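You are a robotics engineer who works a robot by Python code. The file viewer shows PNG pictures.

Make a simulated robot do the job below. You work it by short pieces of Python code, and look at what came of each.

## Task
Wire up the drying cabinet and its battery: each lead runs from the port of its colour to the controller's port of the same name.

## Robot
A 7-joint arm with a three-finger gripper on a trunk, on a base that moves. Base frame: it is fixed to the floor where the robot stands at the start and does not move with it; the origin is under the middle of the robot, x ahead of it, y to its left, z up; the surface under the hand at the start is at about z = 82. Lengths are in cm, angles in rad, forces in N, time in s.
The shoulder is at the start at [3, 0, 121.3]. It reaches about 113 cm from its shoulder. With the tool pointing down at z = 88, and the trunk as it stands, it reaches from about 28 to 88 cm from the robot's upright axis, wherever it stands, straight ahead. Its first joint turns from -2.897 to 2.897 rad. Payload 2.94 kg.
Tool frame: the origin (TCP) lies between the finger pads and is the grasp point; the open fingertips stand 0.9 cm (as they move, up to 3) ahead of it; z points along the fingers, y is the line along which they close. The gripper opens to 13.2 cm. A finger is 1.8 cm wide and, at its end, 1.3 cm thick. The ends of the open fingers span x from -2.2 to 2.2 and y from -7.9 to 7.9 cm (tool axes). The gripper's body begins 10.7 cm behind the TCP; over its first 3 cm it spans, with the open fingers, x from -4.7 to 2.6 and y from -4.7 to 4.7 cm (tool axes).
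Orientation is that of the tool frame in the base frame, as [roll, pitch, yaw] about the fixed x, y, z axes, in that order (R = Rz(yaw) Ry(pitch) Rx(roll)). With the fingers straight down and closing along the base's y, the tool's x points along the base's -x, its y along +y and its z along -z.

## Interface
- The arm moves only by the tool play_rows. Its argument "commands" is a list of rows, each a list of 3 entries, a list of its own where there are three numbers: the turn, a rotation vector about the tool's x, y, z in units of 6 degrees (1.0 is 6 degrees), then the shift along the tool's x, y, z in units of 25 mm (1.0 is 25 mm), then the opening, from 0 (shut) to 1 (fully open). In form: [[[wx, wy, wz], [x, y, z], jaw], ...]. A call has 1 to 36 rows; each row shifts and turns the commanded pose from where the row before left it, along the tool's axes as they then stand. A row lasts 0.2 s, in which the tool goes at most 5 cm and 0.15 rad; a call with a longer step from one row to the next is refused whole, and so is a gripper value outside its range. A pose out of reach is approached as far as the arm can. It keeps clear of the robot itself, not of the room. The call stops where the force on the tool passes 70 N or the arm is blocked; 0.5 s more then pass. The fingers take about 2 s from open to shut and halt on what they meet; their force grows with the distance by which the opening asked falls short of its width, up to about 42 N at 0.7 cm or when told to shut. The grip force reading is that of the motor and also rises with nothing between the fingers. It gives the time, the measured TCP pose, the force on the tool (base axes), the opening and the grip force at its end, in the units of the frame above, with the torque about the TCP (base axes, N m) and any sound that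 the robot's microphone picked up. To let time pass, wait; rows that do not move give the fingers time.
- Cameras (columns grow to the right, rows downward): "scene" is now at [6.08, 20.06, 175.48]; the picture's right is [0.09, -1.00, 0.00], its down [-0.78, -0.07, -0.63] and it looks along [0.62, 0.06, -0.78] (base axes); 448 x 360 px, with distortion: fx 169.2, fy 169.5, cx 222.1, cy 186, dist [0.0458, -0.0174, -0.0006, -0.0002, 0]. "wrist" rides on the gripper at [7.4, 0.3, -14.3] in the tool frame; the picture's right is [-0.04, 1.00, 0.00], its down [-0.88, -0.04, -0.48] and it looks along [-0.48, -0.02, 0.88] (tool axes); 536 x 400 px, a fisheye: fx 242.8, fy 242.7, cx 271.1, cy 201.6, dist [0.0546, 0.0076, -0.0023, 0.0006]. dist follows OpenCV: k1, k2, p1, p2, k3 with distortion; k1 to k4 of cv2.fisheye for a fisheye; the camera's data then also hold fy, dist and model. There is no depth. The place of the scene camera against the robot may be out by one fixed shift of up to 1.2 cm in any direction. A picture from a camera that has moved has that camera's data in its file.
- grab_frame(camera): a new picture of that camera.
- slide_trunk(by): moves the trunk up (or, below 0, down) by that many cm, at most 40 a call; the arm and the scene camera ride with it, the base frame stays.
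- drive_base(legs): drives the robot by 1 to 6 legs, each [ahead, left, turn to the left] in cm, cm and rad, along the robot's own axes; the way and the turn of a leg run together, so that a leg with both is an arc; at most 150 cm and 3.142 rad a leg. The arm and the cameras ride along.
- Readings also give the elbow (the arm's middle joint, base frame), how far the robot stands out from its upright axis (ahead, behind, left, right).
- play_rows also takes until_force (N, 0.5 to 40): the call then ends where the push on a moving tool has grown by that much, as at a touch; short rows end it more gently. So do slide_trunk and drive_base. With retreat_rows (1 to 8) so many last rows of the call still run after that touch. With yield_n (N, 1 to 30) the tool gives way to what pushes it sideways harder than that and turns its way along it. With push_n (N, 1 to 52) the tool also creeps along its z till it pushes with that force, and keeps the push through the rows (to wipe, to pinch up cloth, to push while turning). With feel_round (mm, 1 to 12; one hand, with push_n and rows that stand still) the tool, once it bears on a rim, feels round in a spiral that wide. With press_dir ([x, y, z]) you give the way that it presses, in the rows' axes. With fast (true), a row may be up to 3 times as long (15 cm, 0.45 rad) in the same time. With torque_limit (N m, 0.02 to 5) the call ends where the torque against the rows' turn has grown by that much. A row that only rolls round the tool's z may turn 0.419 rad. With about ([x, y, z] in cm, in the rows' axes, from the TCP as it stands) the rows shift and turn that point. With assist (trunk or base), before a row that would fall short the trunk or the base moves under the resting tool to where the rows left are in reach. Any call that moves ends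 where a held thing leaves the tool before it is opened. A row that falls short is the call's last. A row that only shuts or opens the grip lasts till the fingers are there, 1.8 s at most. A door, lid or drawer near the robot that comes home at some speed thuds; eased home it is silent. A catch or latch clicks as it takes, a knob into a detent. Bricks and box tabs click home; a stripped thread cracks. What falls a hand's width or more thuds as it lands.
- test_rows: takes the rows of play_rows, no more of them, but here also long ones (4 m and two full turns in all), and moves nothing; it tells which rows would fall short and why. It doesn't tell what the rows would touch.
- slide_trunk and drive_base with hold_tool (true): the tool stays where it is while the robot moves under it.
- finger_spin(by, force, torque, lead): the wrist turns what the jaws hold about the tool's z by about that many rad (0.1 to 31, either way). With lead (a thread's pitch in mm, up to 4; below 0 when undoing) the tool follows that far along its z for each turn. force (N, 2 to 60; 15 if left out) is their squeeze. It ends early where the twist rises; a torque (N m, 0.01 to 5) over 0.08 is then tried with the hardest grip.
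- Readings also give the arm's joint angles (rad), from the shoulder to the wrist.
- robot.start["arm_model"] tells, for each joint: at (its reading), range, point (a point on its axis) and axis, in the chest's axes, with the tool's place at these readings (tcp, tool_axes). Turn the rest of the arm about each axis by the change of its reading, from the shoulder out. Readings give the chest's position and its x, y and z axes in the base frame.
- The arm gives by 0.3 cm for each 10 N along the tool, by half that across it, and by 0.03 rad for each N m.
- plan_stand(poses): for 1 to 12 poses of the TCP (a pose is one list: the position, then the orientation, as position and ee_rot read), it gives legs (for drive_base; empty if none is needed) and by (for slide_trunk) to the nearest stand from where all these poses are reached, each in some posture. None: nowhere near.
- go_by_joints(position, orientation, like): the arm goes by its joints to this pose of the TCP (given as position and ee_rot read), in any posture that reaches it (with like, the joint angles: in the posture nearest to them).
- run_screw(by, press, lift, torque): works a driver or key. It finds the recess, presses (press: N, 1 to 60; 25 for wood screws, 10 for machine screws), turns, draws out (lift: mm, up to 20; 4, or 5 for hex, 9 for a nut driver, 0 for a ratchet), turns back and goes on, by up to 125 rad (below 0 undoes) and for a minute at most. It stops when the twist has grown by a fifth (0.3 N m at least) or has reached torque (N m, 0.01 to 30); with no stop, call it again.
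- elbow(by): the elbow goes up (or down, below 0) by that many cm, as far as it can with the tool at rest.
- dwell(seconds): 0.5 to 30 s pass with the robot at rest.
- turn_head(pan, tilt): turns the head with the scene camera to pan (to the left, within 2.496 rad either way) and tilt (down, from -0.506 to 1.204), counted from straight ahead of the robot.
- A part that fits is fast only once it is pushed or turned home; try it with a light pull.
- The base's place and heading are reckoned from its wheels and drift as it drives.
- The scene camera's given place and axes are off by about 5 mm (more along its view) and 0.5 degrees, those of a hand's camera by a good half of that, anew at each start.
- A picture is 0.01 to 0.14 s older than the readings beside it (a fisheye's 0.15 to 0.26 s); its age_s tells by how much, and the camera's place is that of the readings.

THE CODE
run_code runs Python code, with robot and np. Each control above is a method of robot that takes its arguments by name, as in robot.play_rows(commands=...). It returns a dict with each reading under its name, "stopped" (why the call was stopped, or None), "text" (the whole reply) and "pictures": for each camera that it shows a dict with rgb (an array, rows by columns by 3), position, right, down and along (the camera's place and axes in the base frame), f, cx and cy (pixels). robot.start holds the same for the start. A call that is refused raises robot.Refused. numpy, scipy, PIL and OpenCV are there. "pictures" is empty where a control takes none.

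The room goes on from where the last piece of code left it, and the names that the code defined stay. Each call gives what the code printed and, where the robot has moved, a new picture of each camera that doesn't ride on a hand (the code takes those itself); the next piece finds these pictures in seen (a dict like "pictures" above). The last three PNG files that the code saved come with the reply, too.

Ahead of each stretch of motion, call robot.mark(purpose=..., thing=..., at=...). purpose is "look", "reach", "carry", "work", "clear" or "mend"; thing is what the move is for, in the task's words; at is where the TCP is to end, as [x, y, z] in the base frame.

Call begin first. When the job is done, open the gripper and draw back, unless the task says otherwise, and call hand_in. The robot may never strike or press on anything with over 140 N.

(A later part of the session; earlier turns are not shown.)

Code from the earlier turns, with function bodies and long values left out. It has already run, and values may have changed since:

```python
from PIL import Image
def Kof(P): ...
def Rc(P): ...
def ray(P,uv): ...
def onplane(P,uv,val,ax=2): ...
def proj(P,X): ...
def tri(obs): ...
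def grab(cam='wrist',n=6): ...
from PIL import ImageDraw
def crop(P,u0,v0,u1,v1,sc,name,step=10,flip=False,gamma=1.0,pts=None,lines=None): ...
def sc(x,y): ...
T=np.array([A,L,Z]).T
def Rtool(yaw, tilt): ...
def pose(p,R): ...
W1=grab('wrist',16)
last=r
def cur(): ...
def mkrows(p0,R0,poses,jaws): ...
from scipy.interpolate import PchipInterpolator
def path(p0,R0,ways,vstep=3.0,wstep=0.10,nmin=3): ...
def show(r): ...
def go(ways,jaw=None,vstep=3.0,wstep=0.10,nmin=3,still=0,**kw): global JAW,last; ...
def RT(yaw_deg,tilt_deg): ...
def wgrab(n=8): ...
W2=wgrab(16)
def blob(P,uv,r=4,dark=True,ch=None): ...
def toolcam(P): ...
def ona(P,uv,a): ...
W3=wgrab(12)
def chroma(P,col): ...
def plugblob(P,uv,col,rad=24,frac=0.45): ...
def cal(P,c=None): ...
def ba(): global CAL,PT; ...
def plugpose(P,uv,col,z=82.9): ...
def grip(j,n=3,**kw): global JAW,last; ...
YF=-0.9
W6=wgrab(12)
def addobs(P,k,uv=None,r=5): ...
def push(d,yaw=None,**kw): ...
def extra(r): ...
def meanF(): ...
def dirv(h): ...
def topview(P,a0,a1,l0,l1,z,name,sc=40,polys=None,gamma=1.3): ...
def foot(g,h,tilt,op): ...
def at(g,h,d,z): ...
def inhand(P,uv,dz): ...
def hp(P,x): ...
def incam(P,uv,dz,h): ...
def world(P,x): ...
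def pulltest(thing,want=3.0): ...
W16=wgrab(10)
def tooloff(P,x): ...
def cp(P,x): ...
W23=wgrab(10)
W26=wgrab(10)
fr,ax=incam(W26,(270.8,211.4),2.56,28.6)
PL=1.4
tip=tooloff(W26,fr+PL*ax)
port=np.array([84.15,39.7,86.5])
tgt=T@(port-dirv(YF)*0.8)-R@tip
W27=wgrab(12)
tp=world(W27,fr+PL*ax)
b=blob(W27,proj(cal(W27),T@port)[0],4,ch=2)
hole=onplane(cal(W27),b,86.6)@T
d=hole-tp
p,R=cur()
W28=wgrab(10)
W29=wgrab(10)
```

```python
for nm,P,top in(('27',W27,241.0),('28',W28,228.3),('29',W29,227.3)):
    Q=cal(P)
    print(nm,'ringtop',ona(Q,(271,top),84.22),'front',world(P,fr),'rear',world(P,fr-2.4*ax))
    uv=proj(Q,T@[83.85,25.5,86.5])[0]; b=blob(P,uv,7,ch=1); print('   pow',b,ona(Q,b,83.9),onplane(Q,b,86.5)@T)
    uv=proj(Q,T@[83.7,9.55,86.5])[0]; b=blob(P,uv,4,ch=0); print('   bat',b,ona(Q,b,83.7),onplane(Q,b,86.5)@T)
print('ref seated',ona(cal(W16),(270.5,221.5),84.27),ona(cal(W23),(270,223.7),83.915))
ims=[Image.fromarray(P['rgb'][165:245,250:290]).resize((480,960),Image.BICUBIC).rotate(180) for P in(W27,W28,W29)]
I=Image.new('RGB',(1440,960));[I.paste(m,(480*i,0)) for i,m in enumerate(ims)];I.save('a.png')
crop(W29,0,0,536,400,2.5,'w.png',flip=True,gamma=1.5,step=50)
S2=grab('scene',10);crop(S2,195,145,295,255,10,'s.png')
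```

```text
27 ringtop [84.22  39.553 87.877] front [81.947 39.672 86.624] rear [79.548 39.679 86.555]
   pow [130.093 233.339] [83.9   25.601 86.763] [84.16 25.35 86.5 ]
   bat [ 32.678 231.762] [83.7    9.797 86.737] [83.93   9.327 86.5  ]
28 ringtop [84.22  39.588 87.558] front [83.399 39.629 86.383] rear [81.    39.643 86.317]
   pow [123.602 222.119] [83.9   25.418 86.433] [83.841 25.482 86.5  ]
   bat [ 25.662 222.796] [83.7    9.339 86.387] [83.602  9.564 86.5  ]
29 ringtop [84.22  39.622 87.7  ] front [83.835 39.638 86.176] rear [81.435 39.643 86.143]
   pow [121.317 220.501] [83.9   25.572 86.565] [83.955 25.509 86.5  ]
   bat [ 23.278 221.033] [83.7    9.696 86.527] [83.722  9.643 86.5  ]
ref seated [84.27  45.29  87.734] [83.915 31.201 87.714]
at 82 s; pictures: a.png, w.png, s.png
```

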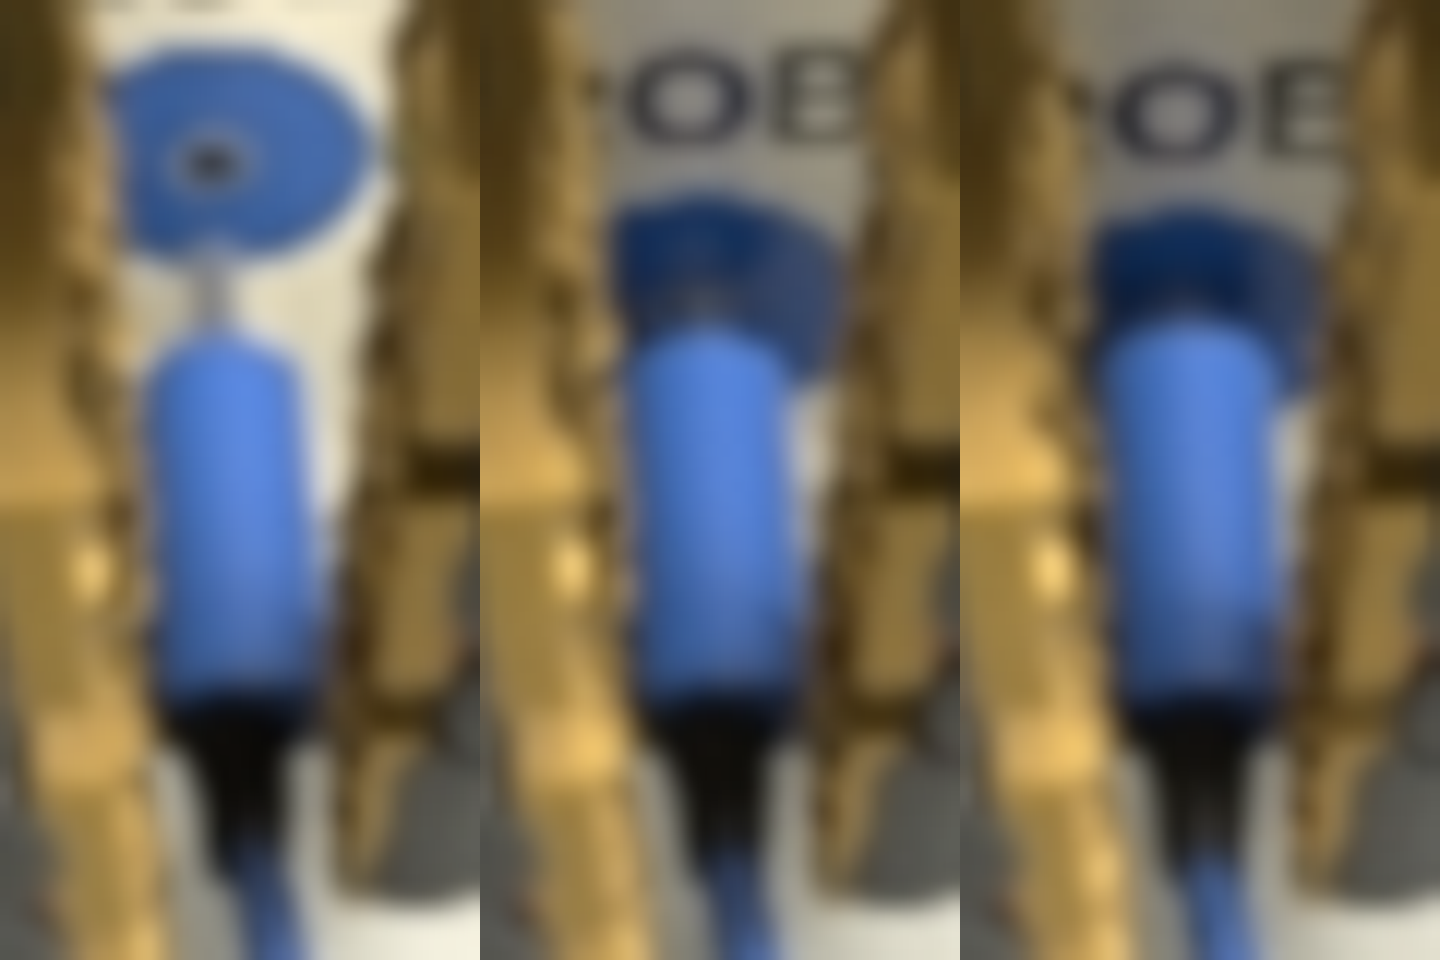

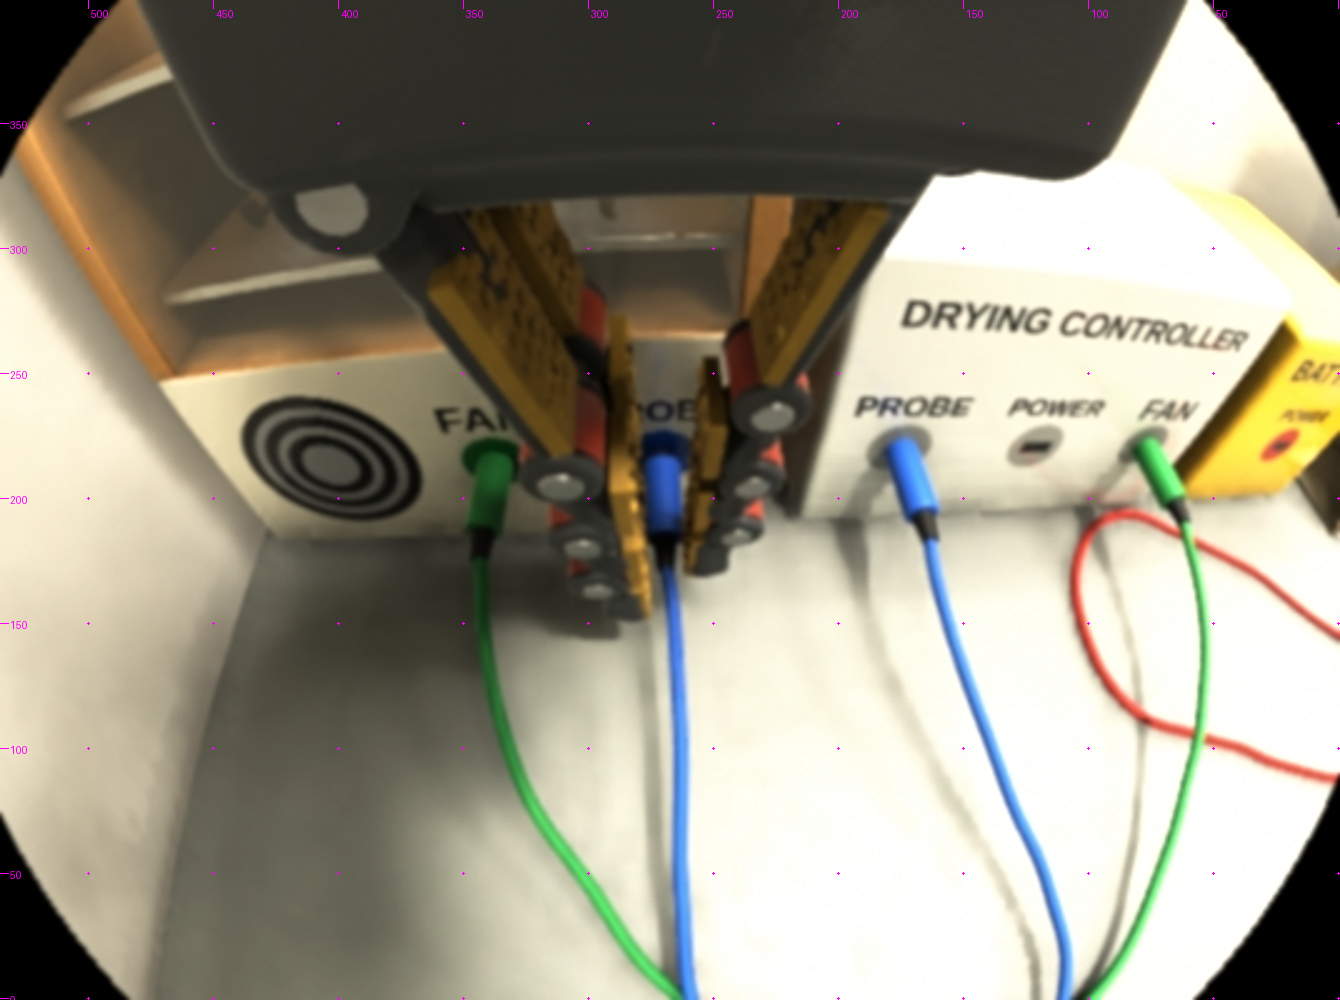

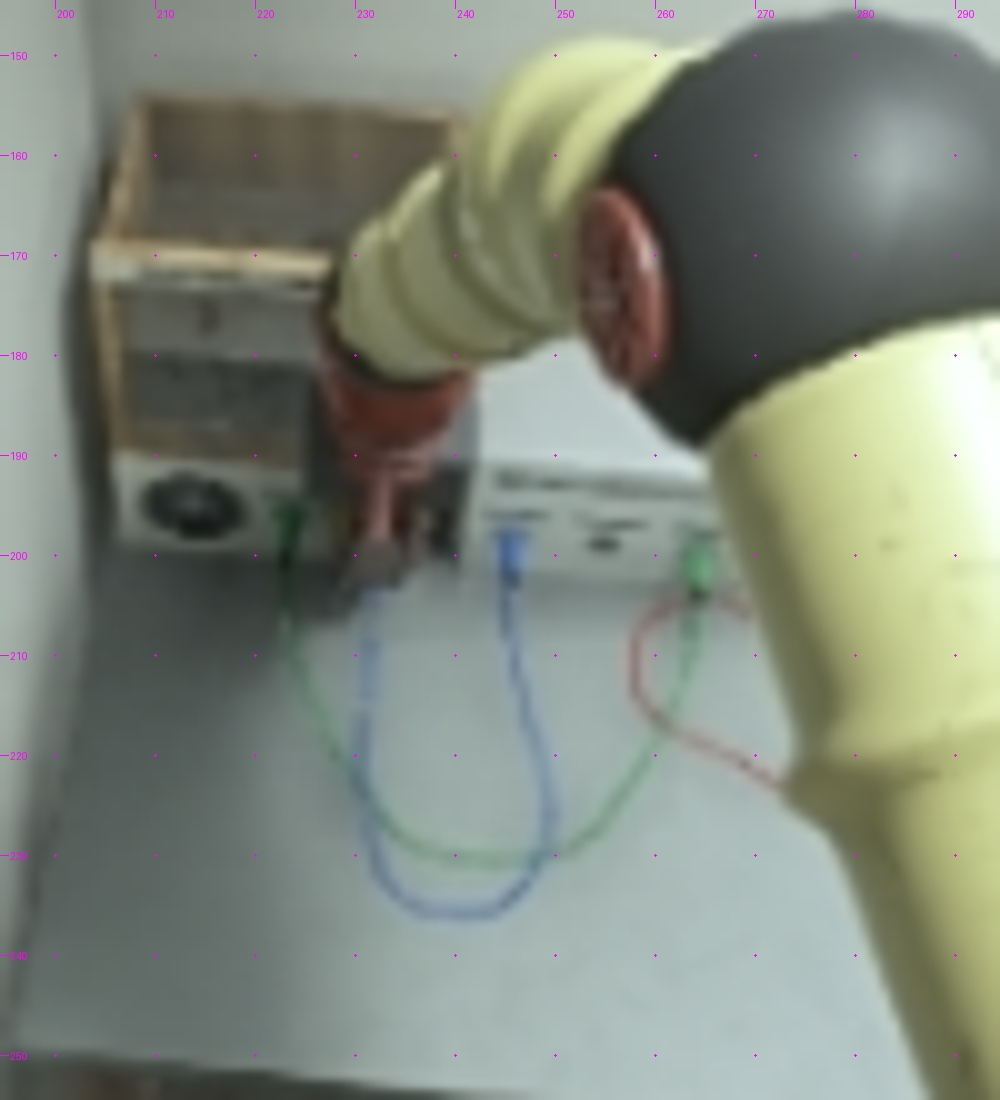

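```python
p,R=cur()
robot.mark(purpose='work',thing="blue lead's plug into the cabinet's PROBE port",at=(p+T@[0.4,0,0.25]).tolist())
go([(p+T@[0.05,0,0.28],RT(-0.6,9.0))],vstep=0.12,still=3,until_force=14);extra(last);print(meanF())
W30=wgrab(10)
crop(W30,225,160,315,260,12,'a.png',flip=True,gamma=1.0,step=10)
print('front',world(W30,fr),'rear',world(W30,fr-2.4*ax))
```

```text
t 83.1 alz [80.493 39.693 88.99 ] roll/tilt/yaw [-0.   9.2 -0.8] F [-3.989  0.952 -2.2  ] open 1.19 grip 41.9 stop None
['mean force: [-4.07, -0.07, -2.6]', 'wrist_torque: [0.01, 0.23, 0.04]']
[-3.995  0.78  -2.6  ]
front [83.783 39.665 86.34 ] rear [81.383 39.677 86.288]
at 83 s; pictures: scene, a.png
```

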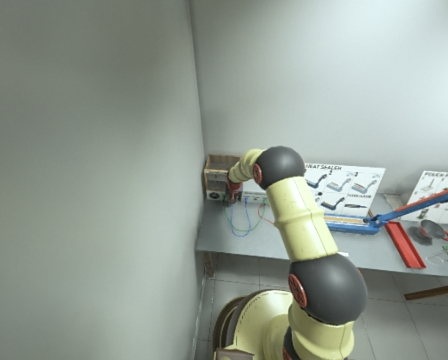

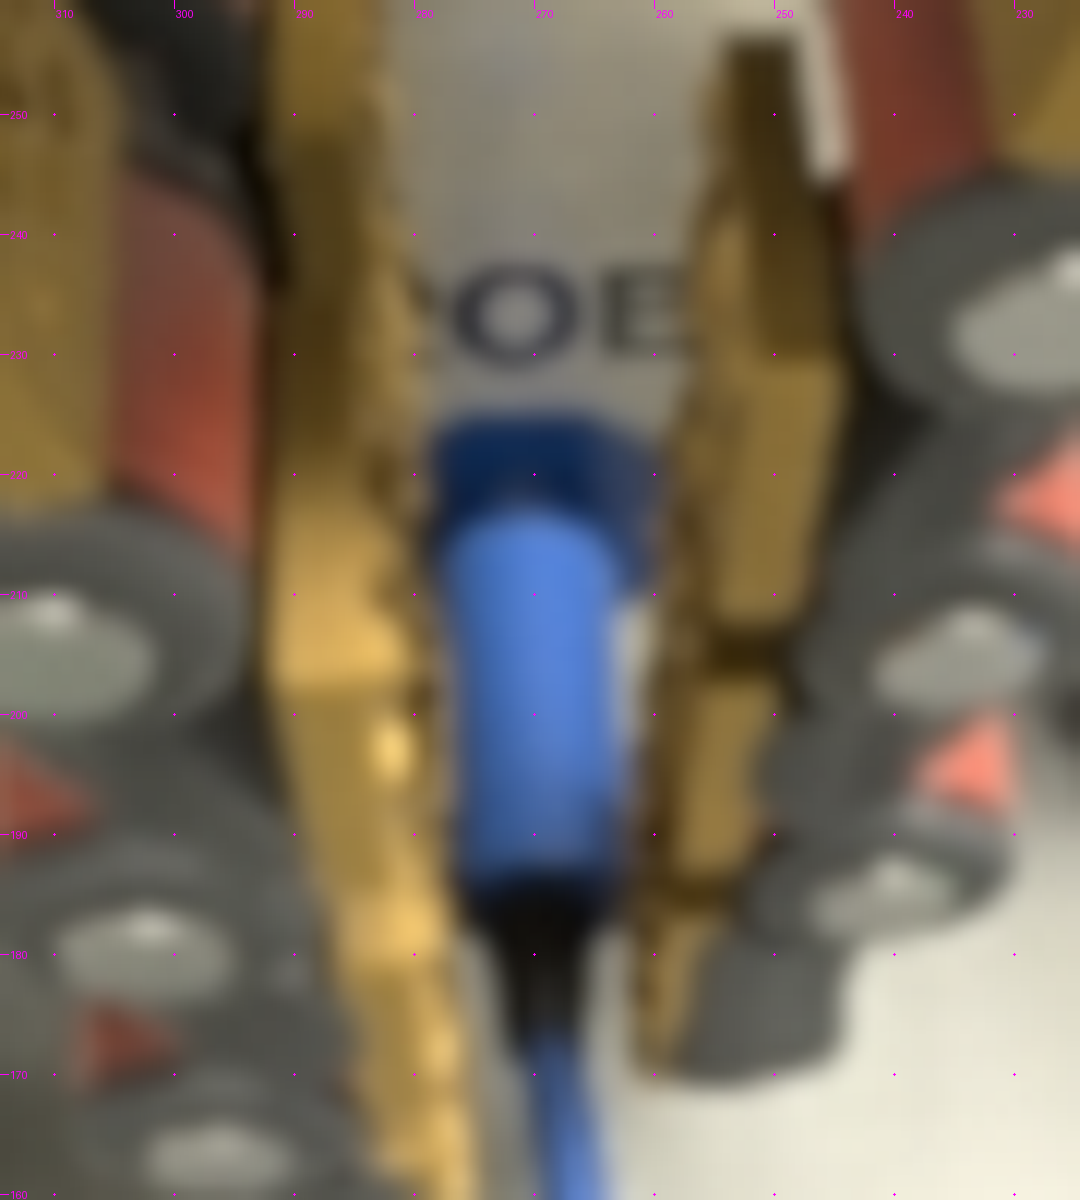

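```python
p,R=cur()
go([(p+T@[0.8,0,0.17],R)],vstep=0.12,still=3,until_force=20);extra(last);print(meanF())
if 'snap' in last['text'] or 'click' in last['text']:
    robot.mark(purpose='work',thing="light pull on the blue lead's plug",at=list(last['position']))
    p,R=cur(); go([(p+T@[-min(.9,(3.5-meanF()[0])/23),0,-0.12],R)],vstep=0.15,still=3);extra(last);print('pull',meanF())
W31=wgrab(10)
crop(W31,225,160,315,260,12,'a.png',flip=True,gamma=1.0,step=10)
print('front',world(W31,fr),'rear',world(W31,fr-2.4*ax))
```

```text
t 85.5 alz [80.802 39.657 88.95 ] roll/tilt/yaw [ 0.1  8.9 -0.8] F [-10.656   4.214  -1.1  ] open 1.19 grip 41.8 stop None
['mean force: [-11.17, 1.56, -0.96]', 'wrist_torque: [0.04, 0.36, 0.18]', 'heard: snap']
[-10.599   3.854  -0.96 ]
t 87.4 alz [80.823 39.612 89.13 ] roll/tilt/yaw [ 0.1  9.7 -1.1] F [ 2.71  0.24 -4.3 ] open 1.19 grip 42.0 stop None
['mean force: [1.34, 1.24, -4.03]', 'wrist_torque: [-0.01, 0.06, -0.01]']
pull [ 1.569  0.933 -4.03 ]
front [84.281 39.602 86.488] rear [81.882 39.624 86.412]
at 87 s; pictures: scene, a.png
```

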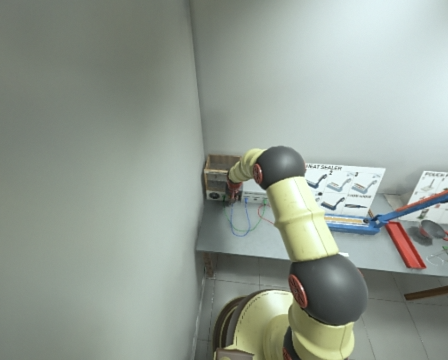

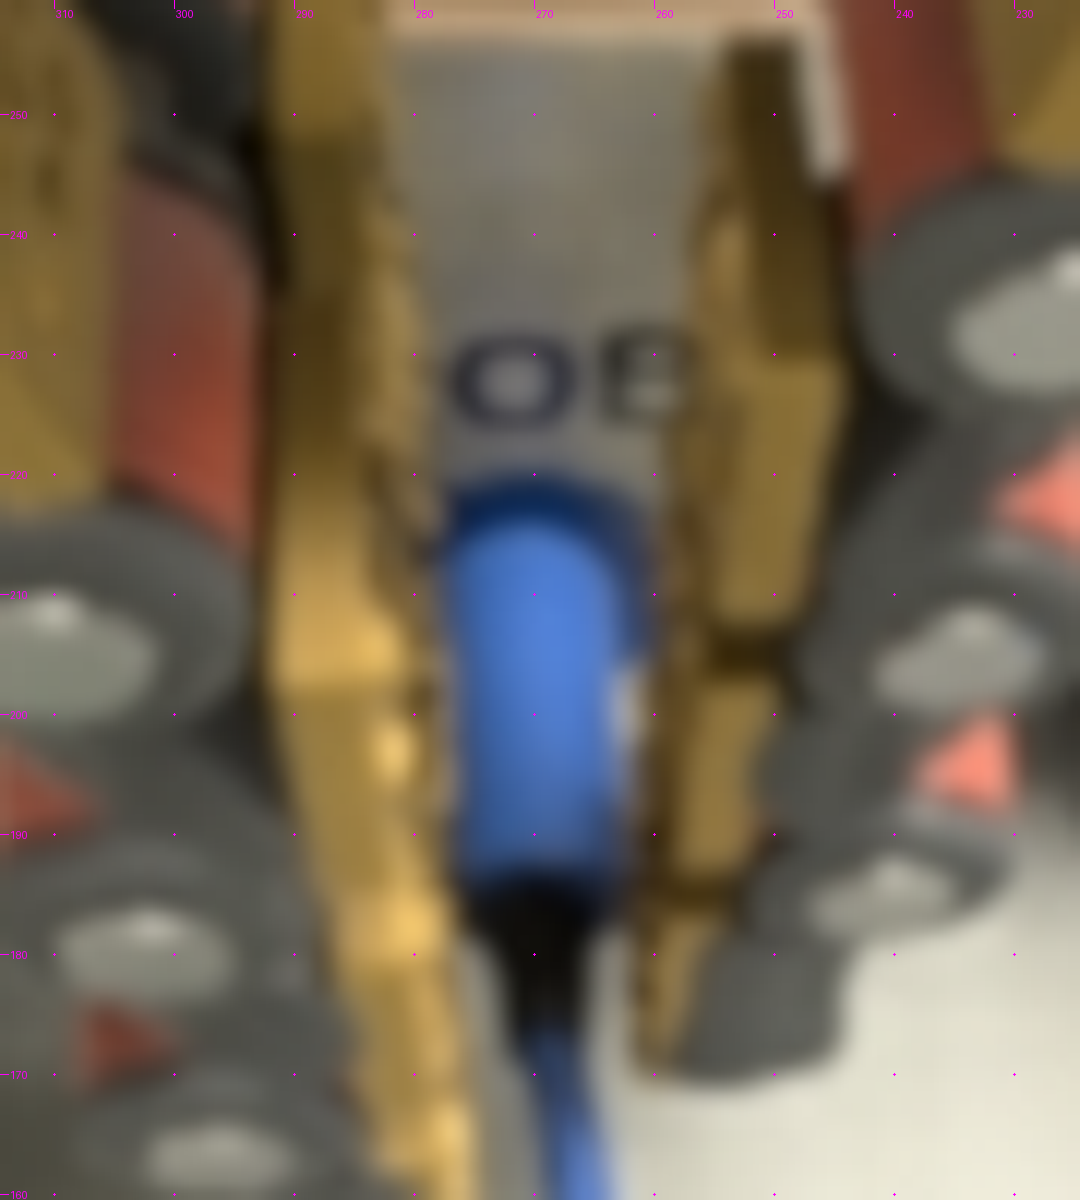

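```python
from scipy.optimize import minimize
from scipy.interpolate import CubicSpline
import time
def resamp(pts,n):
    pts=np.array(pts,float);s=np.r_[0,np.cumsum(np.linalg.norm(np.diff(pts,axis=0),axis=1))]
    q=CubicSpline(s,pts)(np.linspace(0,s[-1],400));s=np.r_[0,np.cumsum(np.linalg.norm(np.diff(q,axis=0),axis=1))]
    return np.array([np.interp(np.linspace(0,s[-1],n),s,q[:,k]) for k in range(pts.shape[1])]).T
red0=resamp([(64.4,4.9),(65.5,6.6),(66.6,8.3),(68.5,11.5),(70.8,16),(73.3,21),(77,23.3),(81.3,21.7),(83,18),(80.5,14),(78,10.3),(75.3,7.7),(73.1,3.9),(72,2.2),(71,0.6)],33)
red0=np.c_[red0,np.zeros(33)]; seg=np.linalg.norm(np.diff(red0,axis=0),axis=1).mean()
green=resamp([(83.7,19.7,4.3),(80,19.7,4.3),(76,20,3.4),(72,21,1.7),(68,23,.3),(64.5,26,0),(62.5,31,0)],50)
def sim(x,tw,end,traj):
    # x: nodes, held end last; traj: (pos, heading)
    if end==0: x=x[::-1].copy()
    n=len(x); w=np.full(n,seg); w[:3]+=7; EI=124.; GJ=90.
    fixed0=x[0,2]>2; nf=w.copy()
    ii,jj=np.triu_indices(n,4)
    def hol(x,ref):
        t=np.diff(x,axis=0);t/=np.linalg.norm(t,axis=1)[:,None]
        az=np.unwrap(np.arctan2(t[:,1],t[:,0])); cr=np.cross(t[:-1],t[1:])[:,2]
        ar=2*np.arctan2(cr,1+t[:-1,2]+t[1:,2]+(t[:-1]*t[1:]).sum(1))
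        v=(az[-1]-az[0])-ar.sum(); return v+2*np.pi*np.round((ref-v)/2/np.pi)
    for p,hh in traj:
        xo=x.copy(); x[-3]=p-dirv(hh)*seg; x[-2]=p; x[-1]=p+dirv(hh)*seg
        lo=3 if fixed0 else 0
        def f(v):
            y=x.copy();y[lo:-3]=v.reshape(-1,3);g=np.zeros_like(y)
            e=np.diff(y,axis=0);l=np.linalg.norm(e,axis=1);t=e/l[:,None]
            E=400*((l-seg)**2).sum();q=800*(l-seg)[:,None]*t
            d=np.diff(t,axis=0);E+=.5*EI/seg*(d**2).sum();gt=np.zeros_like(t);gt[1:]+=EI/seg*d;gt[:-1]-=EI/seg*d
            q+=(gt-(gt*t).sum(1)[:,None]*t)/l[:,None]
            m=hol(y,tw);k=GJ/(n*seg);E+=.5*k*m*m
            kb=2*np.cross(t[:-1],t[1:])/(1+(t[:-1]*t[1:]).sum(1))[:,None]
            q[:-1]+=k*m*kb/(2*l[:-1,None]);q[1:]+=k*m*kb/(2*l[1:,None])
            g[1:]+=q;g[:-1]-=q
            E+=(w*y[:,2]).sum();g[:,2]+=w;pen=np.minimum(y[:,2],0);E+=50*(pen**2).sum();g[:,2]+=100*pen
            pen=np.maximum(y[:,0]-83.5,0);E+=50*(pen**2).sum();g[:,0]+=100*pen
            s=(y-xo)[:,:2];r=np.sqrt((s**2).sum(1)+1e-4*4);E+=(.8*nf*r).sum();g[:,:2]+=(.8*nf/r)[:,None]*s
            D=y[:,None]-green[None];r=np.linalg.norm(D,axis=2);pen=np.minimum(r-1.1,0);E+=20*(pen**2).sum();g+=((40*pen/r)[:,:,None]*D).sum(1)
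            D=y[ii]-y[jj];r=np.linalg.norm(D,axis=1);pen=np.minimum(r-1.3,0);E+=30*(pen**2).sum();G=(60*pen/r)[:,None]*D;np.add.at(g,ii,G);np.add.at(g,jj,-G)
            return E,g[lo:-3].ravel()
        s=minimize(f,x[lo:-3].ravel(),jac=True,method='L-BFGS-B',options=dict(maxiter=150));x[lo:-3]=s.x.reshape(-1,3);tw=hol(x,tw)
        nf=.5*nf+.5*100*np.maximum(-x[:,2],0)
    return (x[::-1].copy() if end==0 else x),tw
def tr(ws,n=50):
    ws=np.array(ws,float);s=np.r_[0,np.cumsum(np.linalg.norm(np.diff(ws,axis=0)*[1,1,1,.1],axis=1))]
    q=PchipInterpolator(s,ws)(np.linspace(0,s[-1],n));return [(v[:3],v[3]) for v in q]
r1=(72,2.1,0,-123);r2=(65.4,6.4,0,-124);CP=[(80,25.5,4.3,0),(82.2,25.5,4.3,0)];BT=[(80,9.6,4.3,0),(82,9.6,4.3,0)]
opts={'Yhigh':[(1,[r1,(75,4,12,-95),(79,12,18,-35),(79.5,23,12,-3)]+CP),(0,[r2,(68,5,5,-90),(76,8,5,-20)]+BT)],
 'Ylow':[(1,[r1,(75,4,7,-90),(79.5,12,9,-25),(79.5,23,8,0)]+CP),(0,[r2,(68,5,5,-90),(76,8,5,-20)]+BT)],
 'X':[(0,[r2,(68,7,7,-90),(75,15,9,-25),(79,24,8,0)]+CP),(1,[r1,(74,3,5,-90),(78,8,5,-20)]+BT)],
 'Z':[(1,[r1,(74,3,5,-90),(78,8,5,-20)]+BT),(0,[r2,(66,7,7,-90),(72,17,9,-25),(79,24,8,0)]+CP)]}
def drawopts(opts):
    I=Image.new('RGB',(1400,900),'white');D=ImageDraw.Draw(I)
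    for i,(k,o) in enumerate(opts.items()):
        x=red0.copy();tw=0;t0=time.time()
        for j,(e,ws) in enumerate(o):
            x,tw=sim(x.copy(),tw,e,tr(ws)); m=lambda q:(i*350+(36-q[1])*9,j*450+(88-q[0])*9)
            D.line([m(q) for q in green],fill='green',width=2)
            for a,b in zip(x[:-1],x[1:]): D.line([m(a),m(b)],fill=(255,0,int(np.clip(a[2]*40,0,255))),width=2+int(max(a[2],0)))
            D.text((i*350+10,j*450+10),f'{k} twist {tw:.1f}',fill='black')
        print(k,time.time()-t0)
    I.save('a.png')
drawopts(opts)
```

```text
Yhigh 3.3183159828186035
Ylow 2.989551544189453
X 3.2816414833068848
Z 3.0313501358032227
at 87 s; pictures: a.png
```

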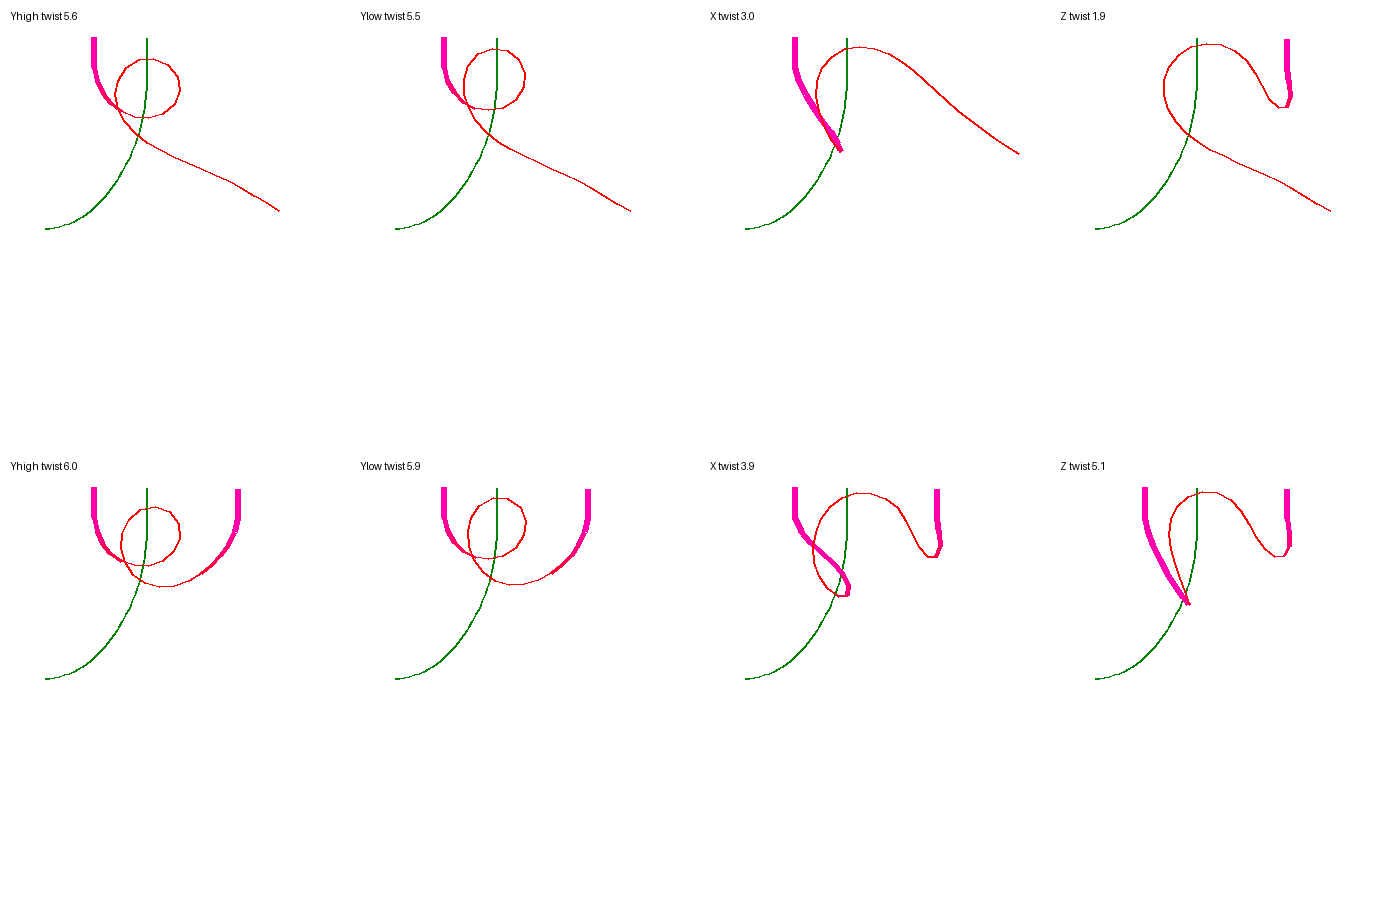

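```python
import inspect
def hol(x):
    t=np.diff(x,axis=0);t/=np.linalg.norm(t,axis=1)[:,None]
    az=np.unwrap(np.arctan2(t[:,1],t[:,0])); cr=np.cross(t[:-1],t[1:])[:,2]
    return (az[-1]-az[0])-(2*np.arctan2(cr,1+t[:-1,2]+t[1:,2]+(t[:-1]*t[1:]).sum(1))).sum()
y=red0.copy();y[14,2]+=1e-4
e=np.diff(red0,axis=0);l=np.linalg.norm(e,axis=1);t=e/l[:,None];kb=2*np.cross(t[:-1],t[1:])/(1+(t[:-1]*t[1:]).sum(1))[:,None]
q=np.zeros_like(t);q[:-1]+=kb/(2*l[:-1,None]);q[1:]+=kb/(2*l[1:,None]);gg=np.zeros_like(y);gg[1:]+=q;gg[:-1]-=q
SG=np.sign((hol(y)-hol(red0))/1e-4*gg[14,2]);print((hol(y)-hol(red0))/1e-4,gg[14,2])
def sim(x,tw,end,traj):
    if end==0: x=x[::-1].copy()
    n=len(x); w=np.full(n,seg); w[:3]+=7; EI=124.; GJ=90.
    fixed0=x[0,2]>2; nf=w.copy(); ii,jj=np.triu_indices(n,4)
    def H(x,ref): v=hol(x); return v+2*np.pi*np.round((ref-v)/2/np.pi)
    for p,hh in traj:
        xo=x.copy(); x[-3]=p-dirv(hh)*seg; x[-2]=p; x[-1]=p+dirv(hh)*seg
        lo=3 if fixed0 else 0
        def f(v):
            y=x.copy();y[lo:-3]=v.reshape(-1,3)*.1;g=np.zeros_like(y)
            e=np.diff(y,axis=0);l=np.linalg.norm(e,axis=1);t=e/l[:,None]
            E=150*((l-seg)**2).sum();q=300*(l-seg)[:,None]*t
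            d=np.diff(t,axis=0);E+=.5*EI/seg*(d**2).sum();gt=np.zeros_like(t);gt[1:]+=EI/seg*d;gt[:-1]-=EI/seg*d
            q+=(gt-(gt*t).sum(1)[:,None]*t)/l[:,None]
            m=H(y,tw);k=GJ/(n*seg);E+=.5*k*m*m
            kb=SG*2*np.cross(t[:-1],t[1:])/(1+(t[:-1]*t[1:]).sum(1))[:,None]
            q[:-1]+=k*m*kb/(2*l[:-1,None]);q[1:]+=k*m*kb/(2*l[1:,None])
            g[1:]+=q;g[:-1]-=q
            E+=(w*y[:,2]).sum();g[:,2]+=w;pen=np.minimum(y[:,2],0);E+=25*(pen**2).sum();g[:,2]+=50*pen
            pen=np.maximum(y[:,0]-83.5,0);E+=50*(pen**2).sum();g[:,0]+=100*pen
            s=(y-xo)[:,:2];r=np.sqrt((s**2).sum(1)+.03**2);E+=(.7*nf*r).sum();g[:,:2]+=(.7*nf/r)[:,None]*s
            E+=.1*((y-xo)**2).sum();g+=.2*(y-xo)
            D=y[:,None]-green[None];r=np.linalg.norm(D,axis=2);pen=np.minimum(r-1.25,0);E+=20*(pen**2).sum();g+=((40*pen/r)[:,:,None]*D).sum(1)
            D=y[ii]-y[jj];r=np.linalg.norm(D,axis=1);pen=np.minimum(r-1.5,0);E+=30*(pen**2).sum();G=(60*pen/r)[:,None]*D;np.add.at(g,ii,G);np.add.at(g,jj,-G)
            return E,g[lo:-3].ravel()*.1
        s=minimize(f,x[lo:-3].ravel()*10,jac=True,method='L-BFGS-B',options=dict(maxiter=200,ftol=1e-7));x[lo:-3]=s.x.reshape(-1,3)*.1;tw=H(x,tw)
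        nf=.5*nf+.5*50*np.maximum(-x[:,2],0)
    return (x[::-1].copy() if end==0 else x),tw
drawopts(opts)
```

```text
-7.929934042749665e-05 -7.929934135303407e-05
Yhigh 1.4953842163085938
Ylow 1.221381425857544
X 1.1851930618286133
Z 1.1752147674560547
at 87 s; pictures: a.png
```

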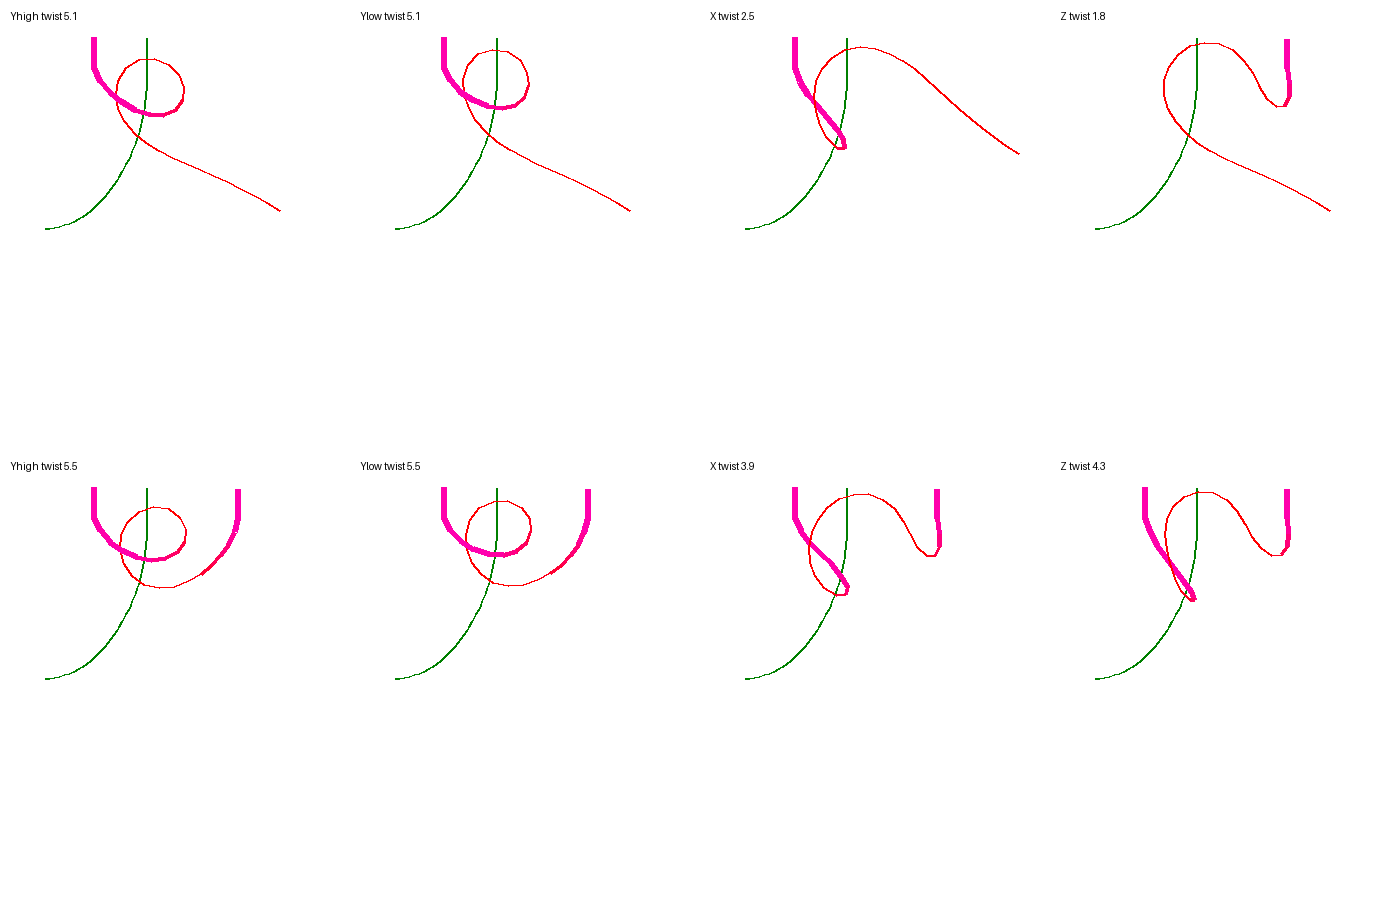

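```python
R2=(0,[r2,(68,5,5,-90),(76,8,5,-20)]+BT)
opts={'up28':[(1,[r1,(73,3,16,-90),(75,6,29,-30),(76,16,24,0),(77,24,12,0)]+CP),R2],
 'back':[(1,[r1,(70,1,14,-90),(64,2,24,-30),(62,14,18,0),(68,24,9,0)]+CP),R2],
 'back2':[(1,[r1,(71,1,14,-90),(69,3,25,-20),(68,14,16,0),(70,24,8,0)]+CP),R2],
 'r2back':[(0,[r2,(60,3,12,-90),(56,6,20,-20),(58,18,14,0),(68,24,8,0)]+CP),(1,[r1,(74,3,5,-90),(78,8,5,-20)]+BT)]}
drawopts(opts)
```

```text
up28 1.6902275085449219
back 2.0874834060668945
back2 1.963846206665039
r2back 1.728748083114624
at 87 s; pictures: a.png
```

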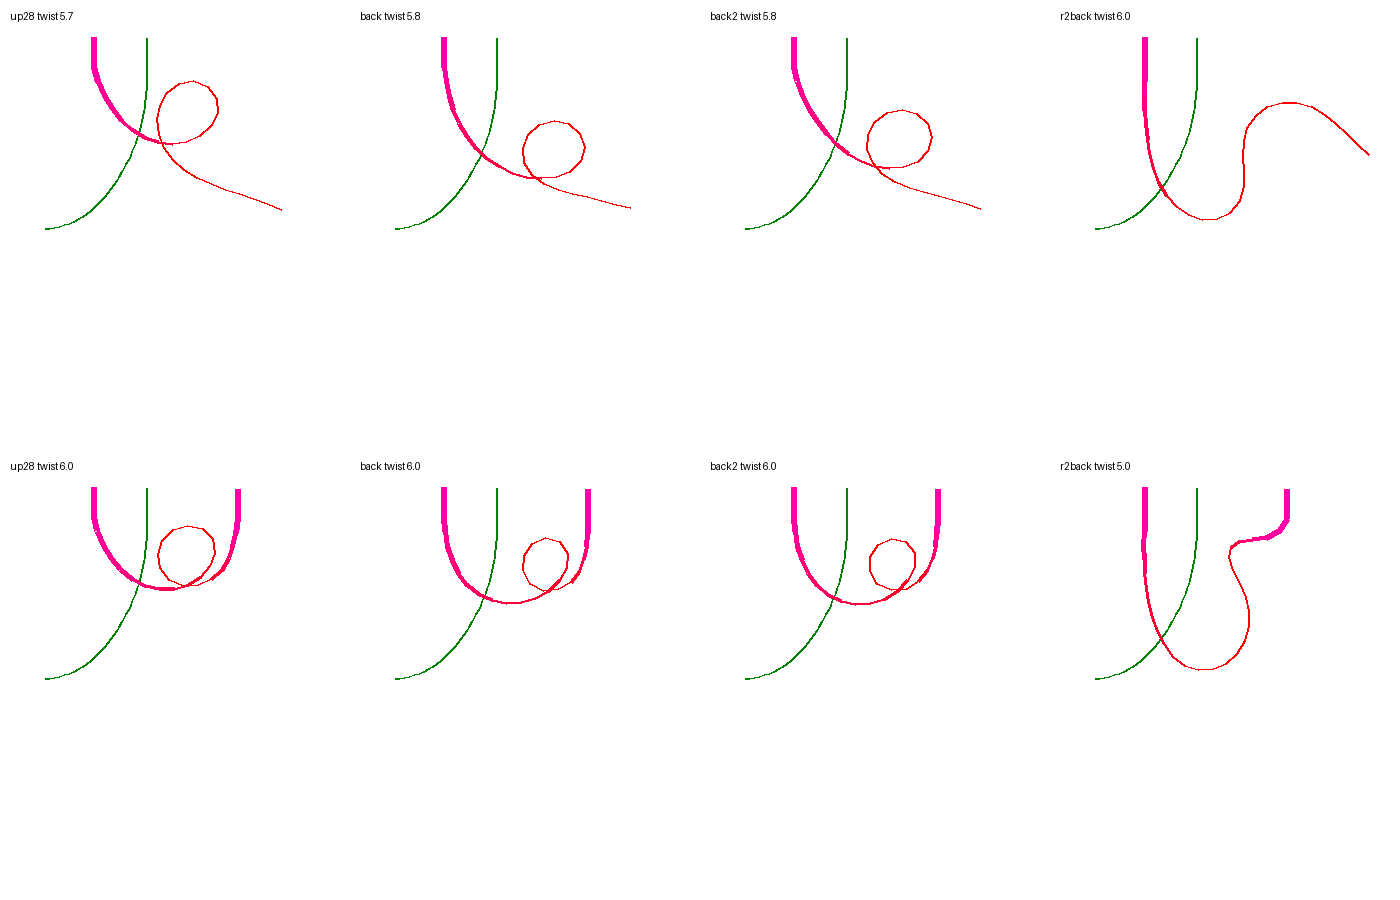

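```python
R1=(1,[r1,(72,3,6,-85),(75,7,6,-20)]+BT)
opts={'a':[R1,(0,[r2,(61,5,7,-90),(59,10,12,-35),(62,19,11,0),(71,24.5,7,0)]+CP)],
 'b':[R1,(0,[r2,(60,5,5,-100),(56,10,8,-45),(59,20,8,-5),(70,25,7,0)]+CP)],
 'c':[R1,(0,[r2,(64,5,9,-90),(63,9,15,-35),(65,19,12,0),(72,24.5,7,0)]+CP)],
 'd':[R1,(0,[r2,(61,3,9,-90),(58,7,17,-30),(60,18,13,0),(70,24.5,7,0)]+CP)]}
drawopts(opts)
for P in (W2,W3,W6):
    for X in ((71.9,1.7),(65.2,6.1)):
        uv=proj(cal(P),T@[X[0],X[1],82.8])[0]; m,_,_=plugblob(P,uv,'r',frac=.5); print(onplane(cal(P),m,82.4)@T)
for uv in[(84.5,125.7),(64.7,116.5),(66.5,100.5),(88,110.7),(72,98.7),(93.5,109)]: print(uv,onplane(cal(W6),uv,82.8)@T,onplane(cal(W6),uv,82.0)@T)
```

```text
a 1.5086619853973389
b 1.3979663848876953
c 1.5125236511230469
d 1.566739559173584
[72.142  1.374 82.4  ]
[65.442  5.898 82.4  ]
[71.982  1.457 82.4  ]
[65.266  5.89  82.4  ]
[71.849  1.558 82.4  ]
[65.118  5.994 82.4  ]
(84.5, 125.7) [73.32  2.08 82.8 ] [73.466  1.346 82.   ]
(64.7, 116.5) [71.909 -0.126 82.8  ] [71.999 -0.948 82.   ]
(66.5, 100.5) [70.445  0.812 82.8  ] [70.476  0.027 82.   ]
(88, 110.7) [71.982  3.116 82.8  ] [72.075  2.424 82.   ]
(72, 98.7) [70.443  1.592 82.8  ] [70.474  0.838 82.   ]
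(93.5, 109) [71.958  3.832 82.8  ] [72.05   3.169 82.   ]
at 87 s; pictures: a.png
```

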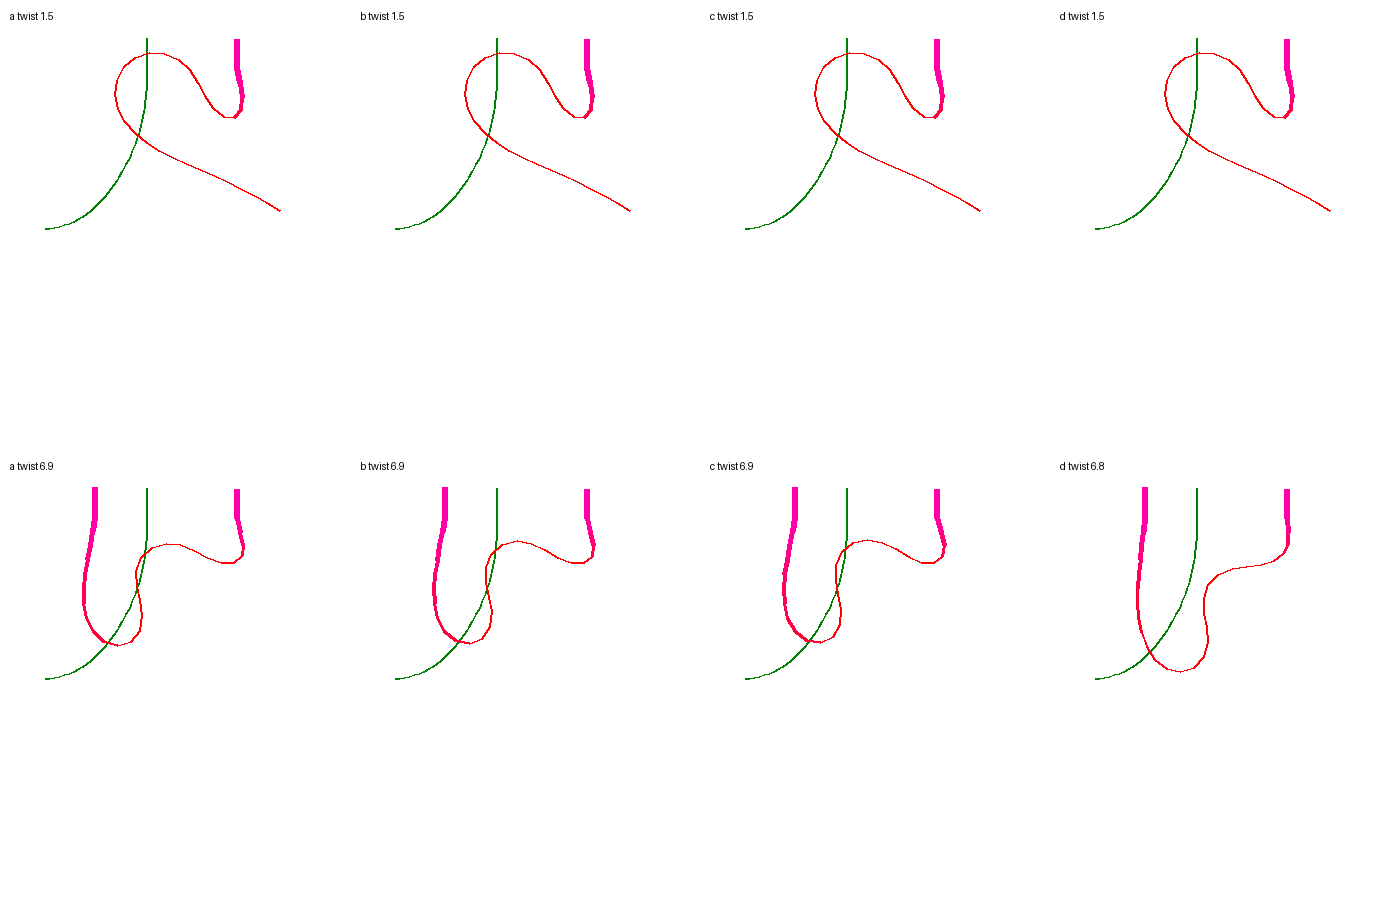

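```python
p,R=cur(); go([(p+T@[-0.1,0,-0.12],R)],vstep=0.15,nmin=1,still=3);extra(last);print('pull',meanF())
if meanF()[0]>2:
    robot.mark(purpose='clear',thing="blue lead's plug in the cabinet",at=(T@[78.5,39.5,92]).tolist())
    grip(2.4,1)
    c=np.array([71.92,1.47,82.4]);h=-123
    g=c-dirv(h)*1.6; g[2]=87.2
    robot.mark(purpose='reach',thing='red lead, first plug',at=(T@g).tolist())
    ways=[(T@[78.3,39.5,92],RT(-2,9)),(T@[73.5,31,94],RT(-25,7)),(T@[72.5,8,93],RT(-108,4)),(at(g,h,-0.2,89.3),RT(h,4)),(T@g,RT(h,4))]
    p,R=cur(); ps=path(p,R,ways,3.0,.11)
    tt=robot.test_rows(commands=mkrows(p,R,ps,[2.8]*len(ps)))['text'];print(len(ps),tt)
    go(ways,jaw=2.8,vstep=3.0,wstep=.11)
    W32=wgrab(12)
    crop(W32,0,0,536,400,2.5,'w.png',flip=True,gamma=1.5,step=50)
    crop(W32,220,135,320,235,12,'a.png',flip=True,gamma=1.0,step=10,pts=proj(cal(W32),T@c))
```

```text
t 88.7 alz [80.813 39.614 89.12 ] roll/tilt/yaw [ 0.1  9.9 -1.1] F [ 4.462  0.787 -2.3  ] open 1.19 grip 41.4 stop None
['mean force: [4.2, 1.58, -2.9]', 'wrist_torque: [0.02, -0.02, 0.01]']
pull [ 4.437  0.67  -2.9  ]
t 90.1 alz [80.85  39.596 89.14 ] roll/tilt/yaw [-0.   9.7 -1.1] F [ 0.649  0.168 -0.2  ] open 2.41 grip 0.1 stop None
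23 every row is in reach
t 95.9 alz [72.725  2.914 87.02 ] roll/tilt/yaw [  -0.2    3.8 -122.9] F [ 0.287 -0.572 -0.4  ] open 2.81 grip 0.1 stop None
at 96 s; pictures: scene, w.png, a.png
```

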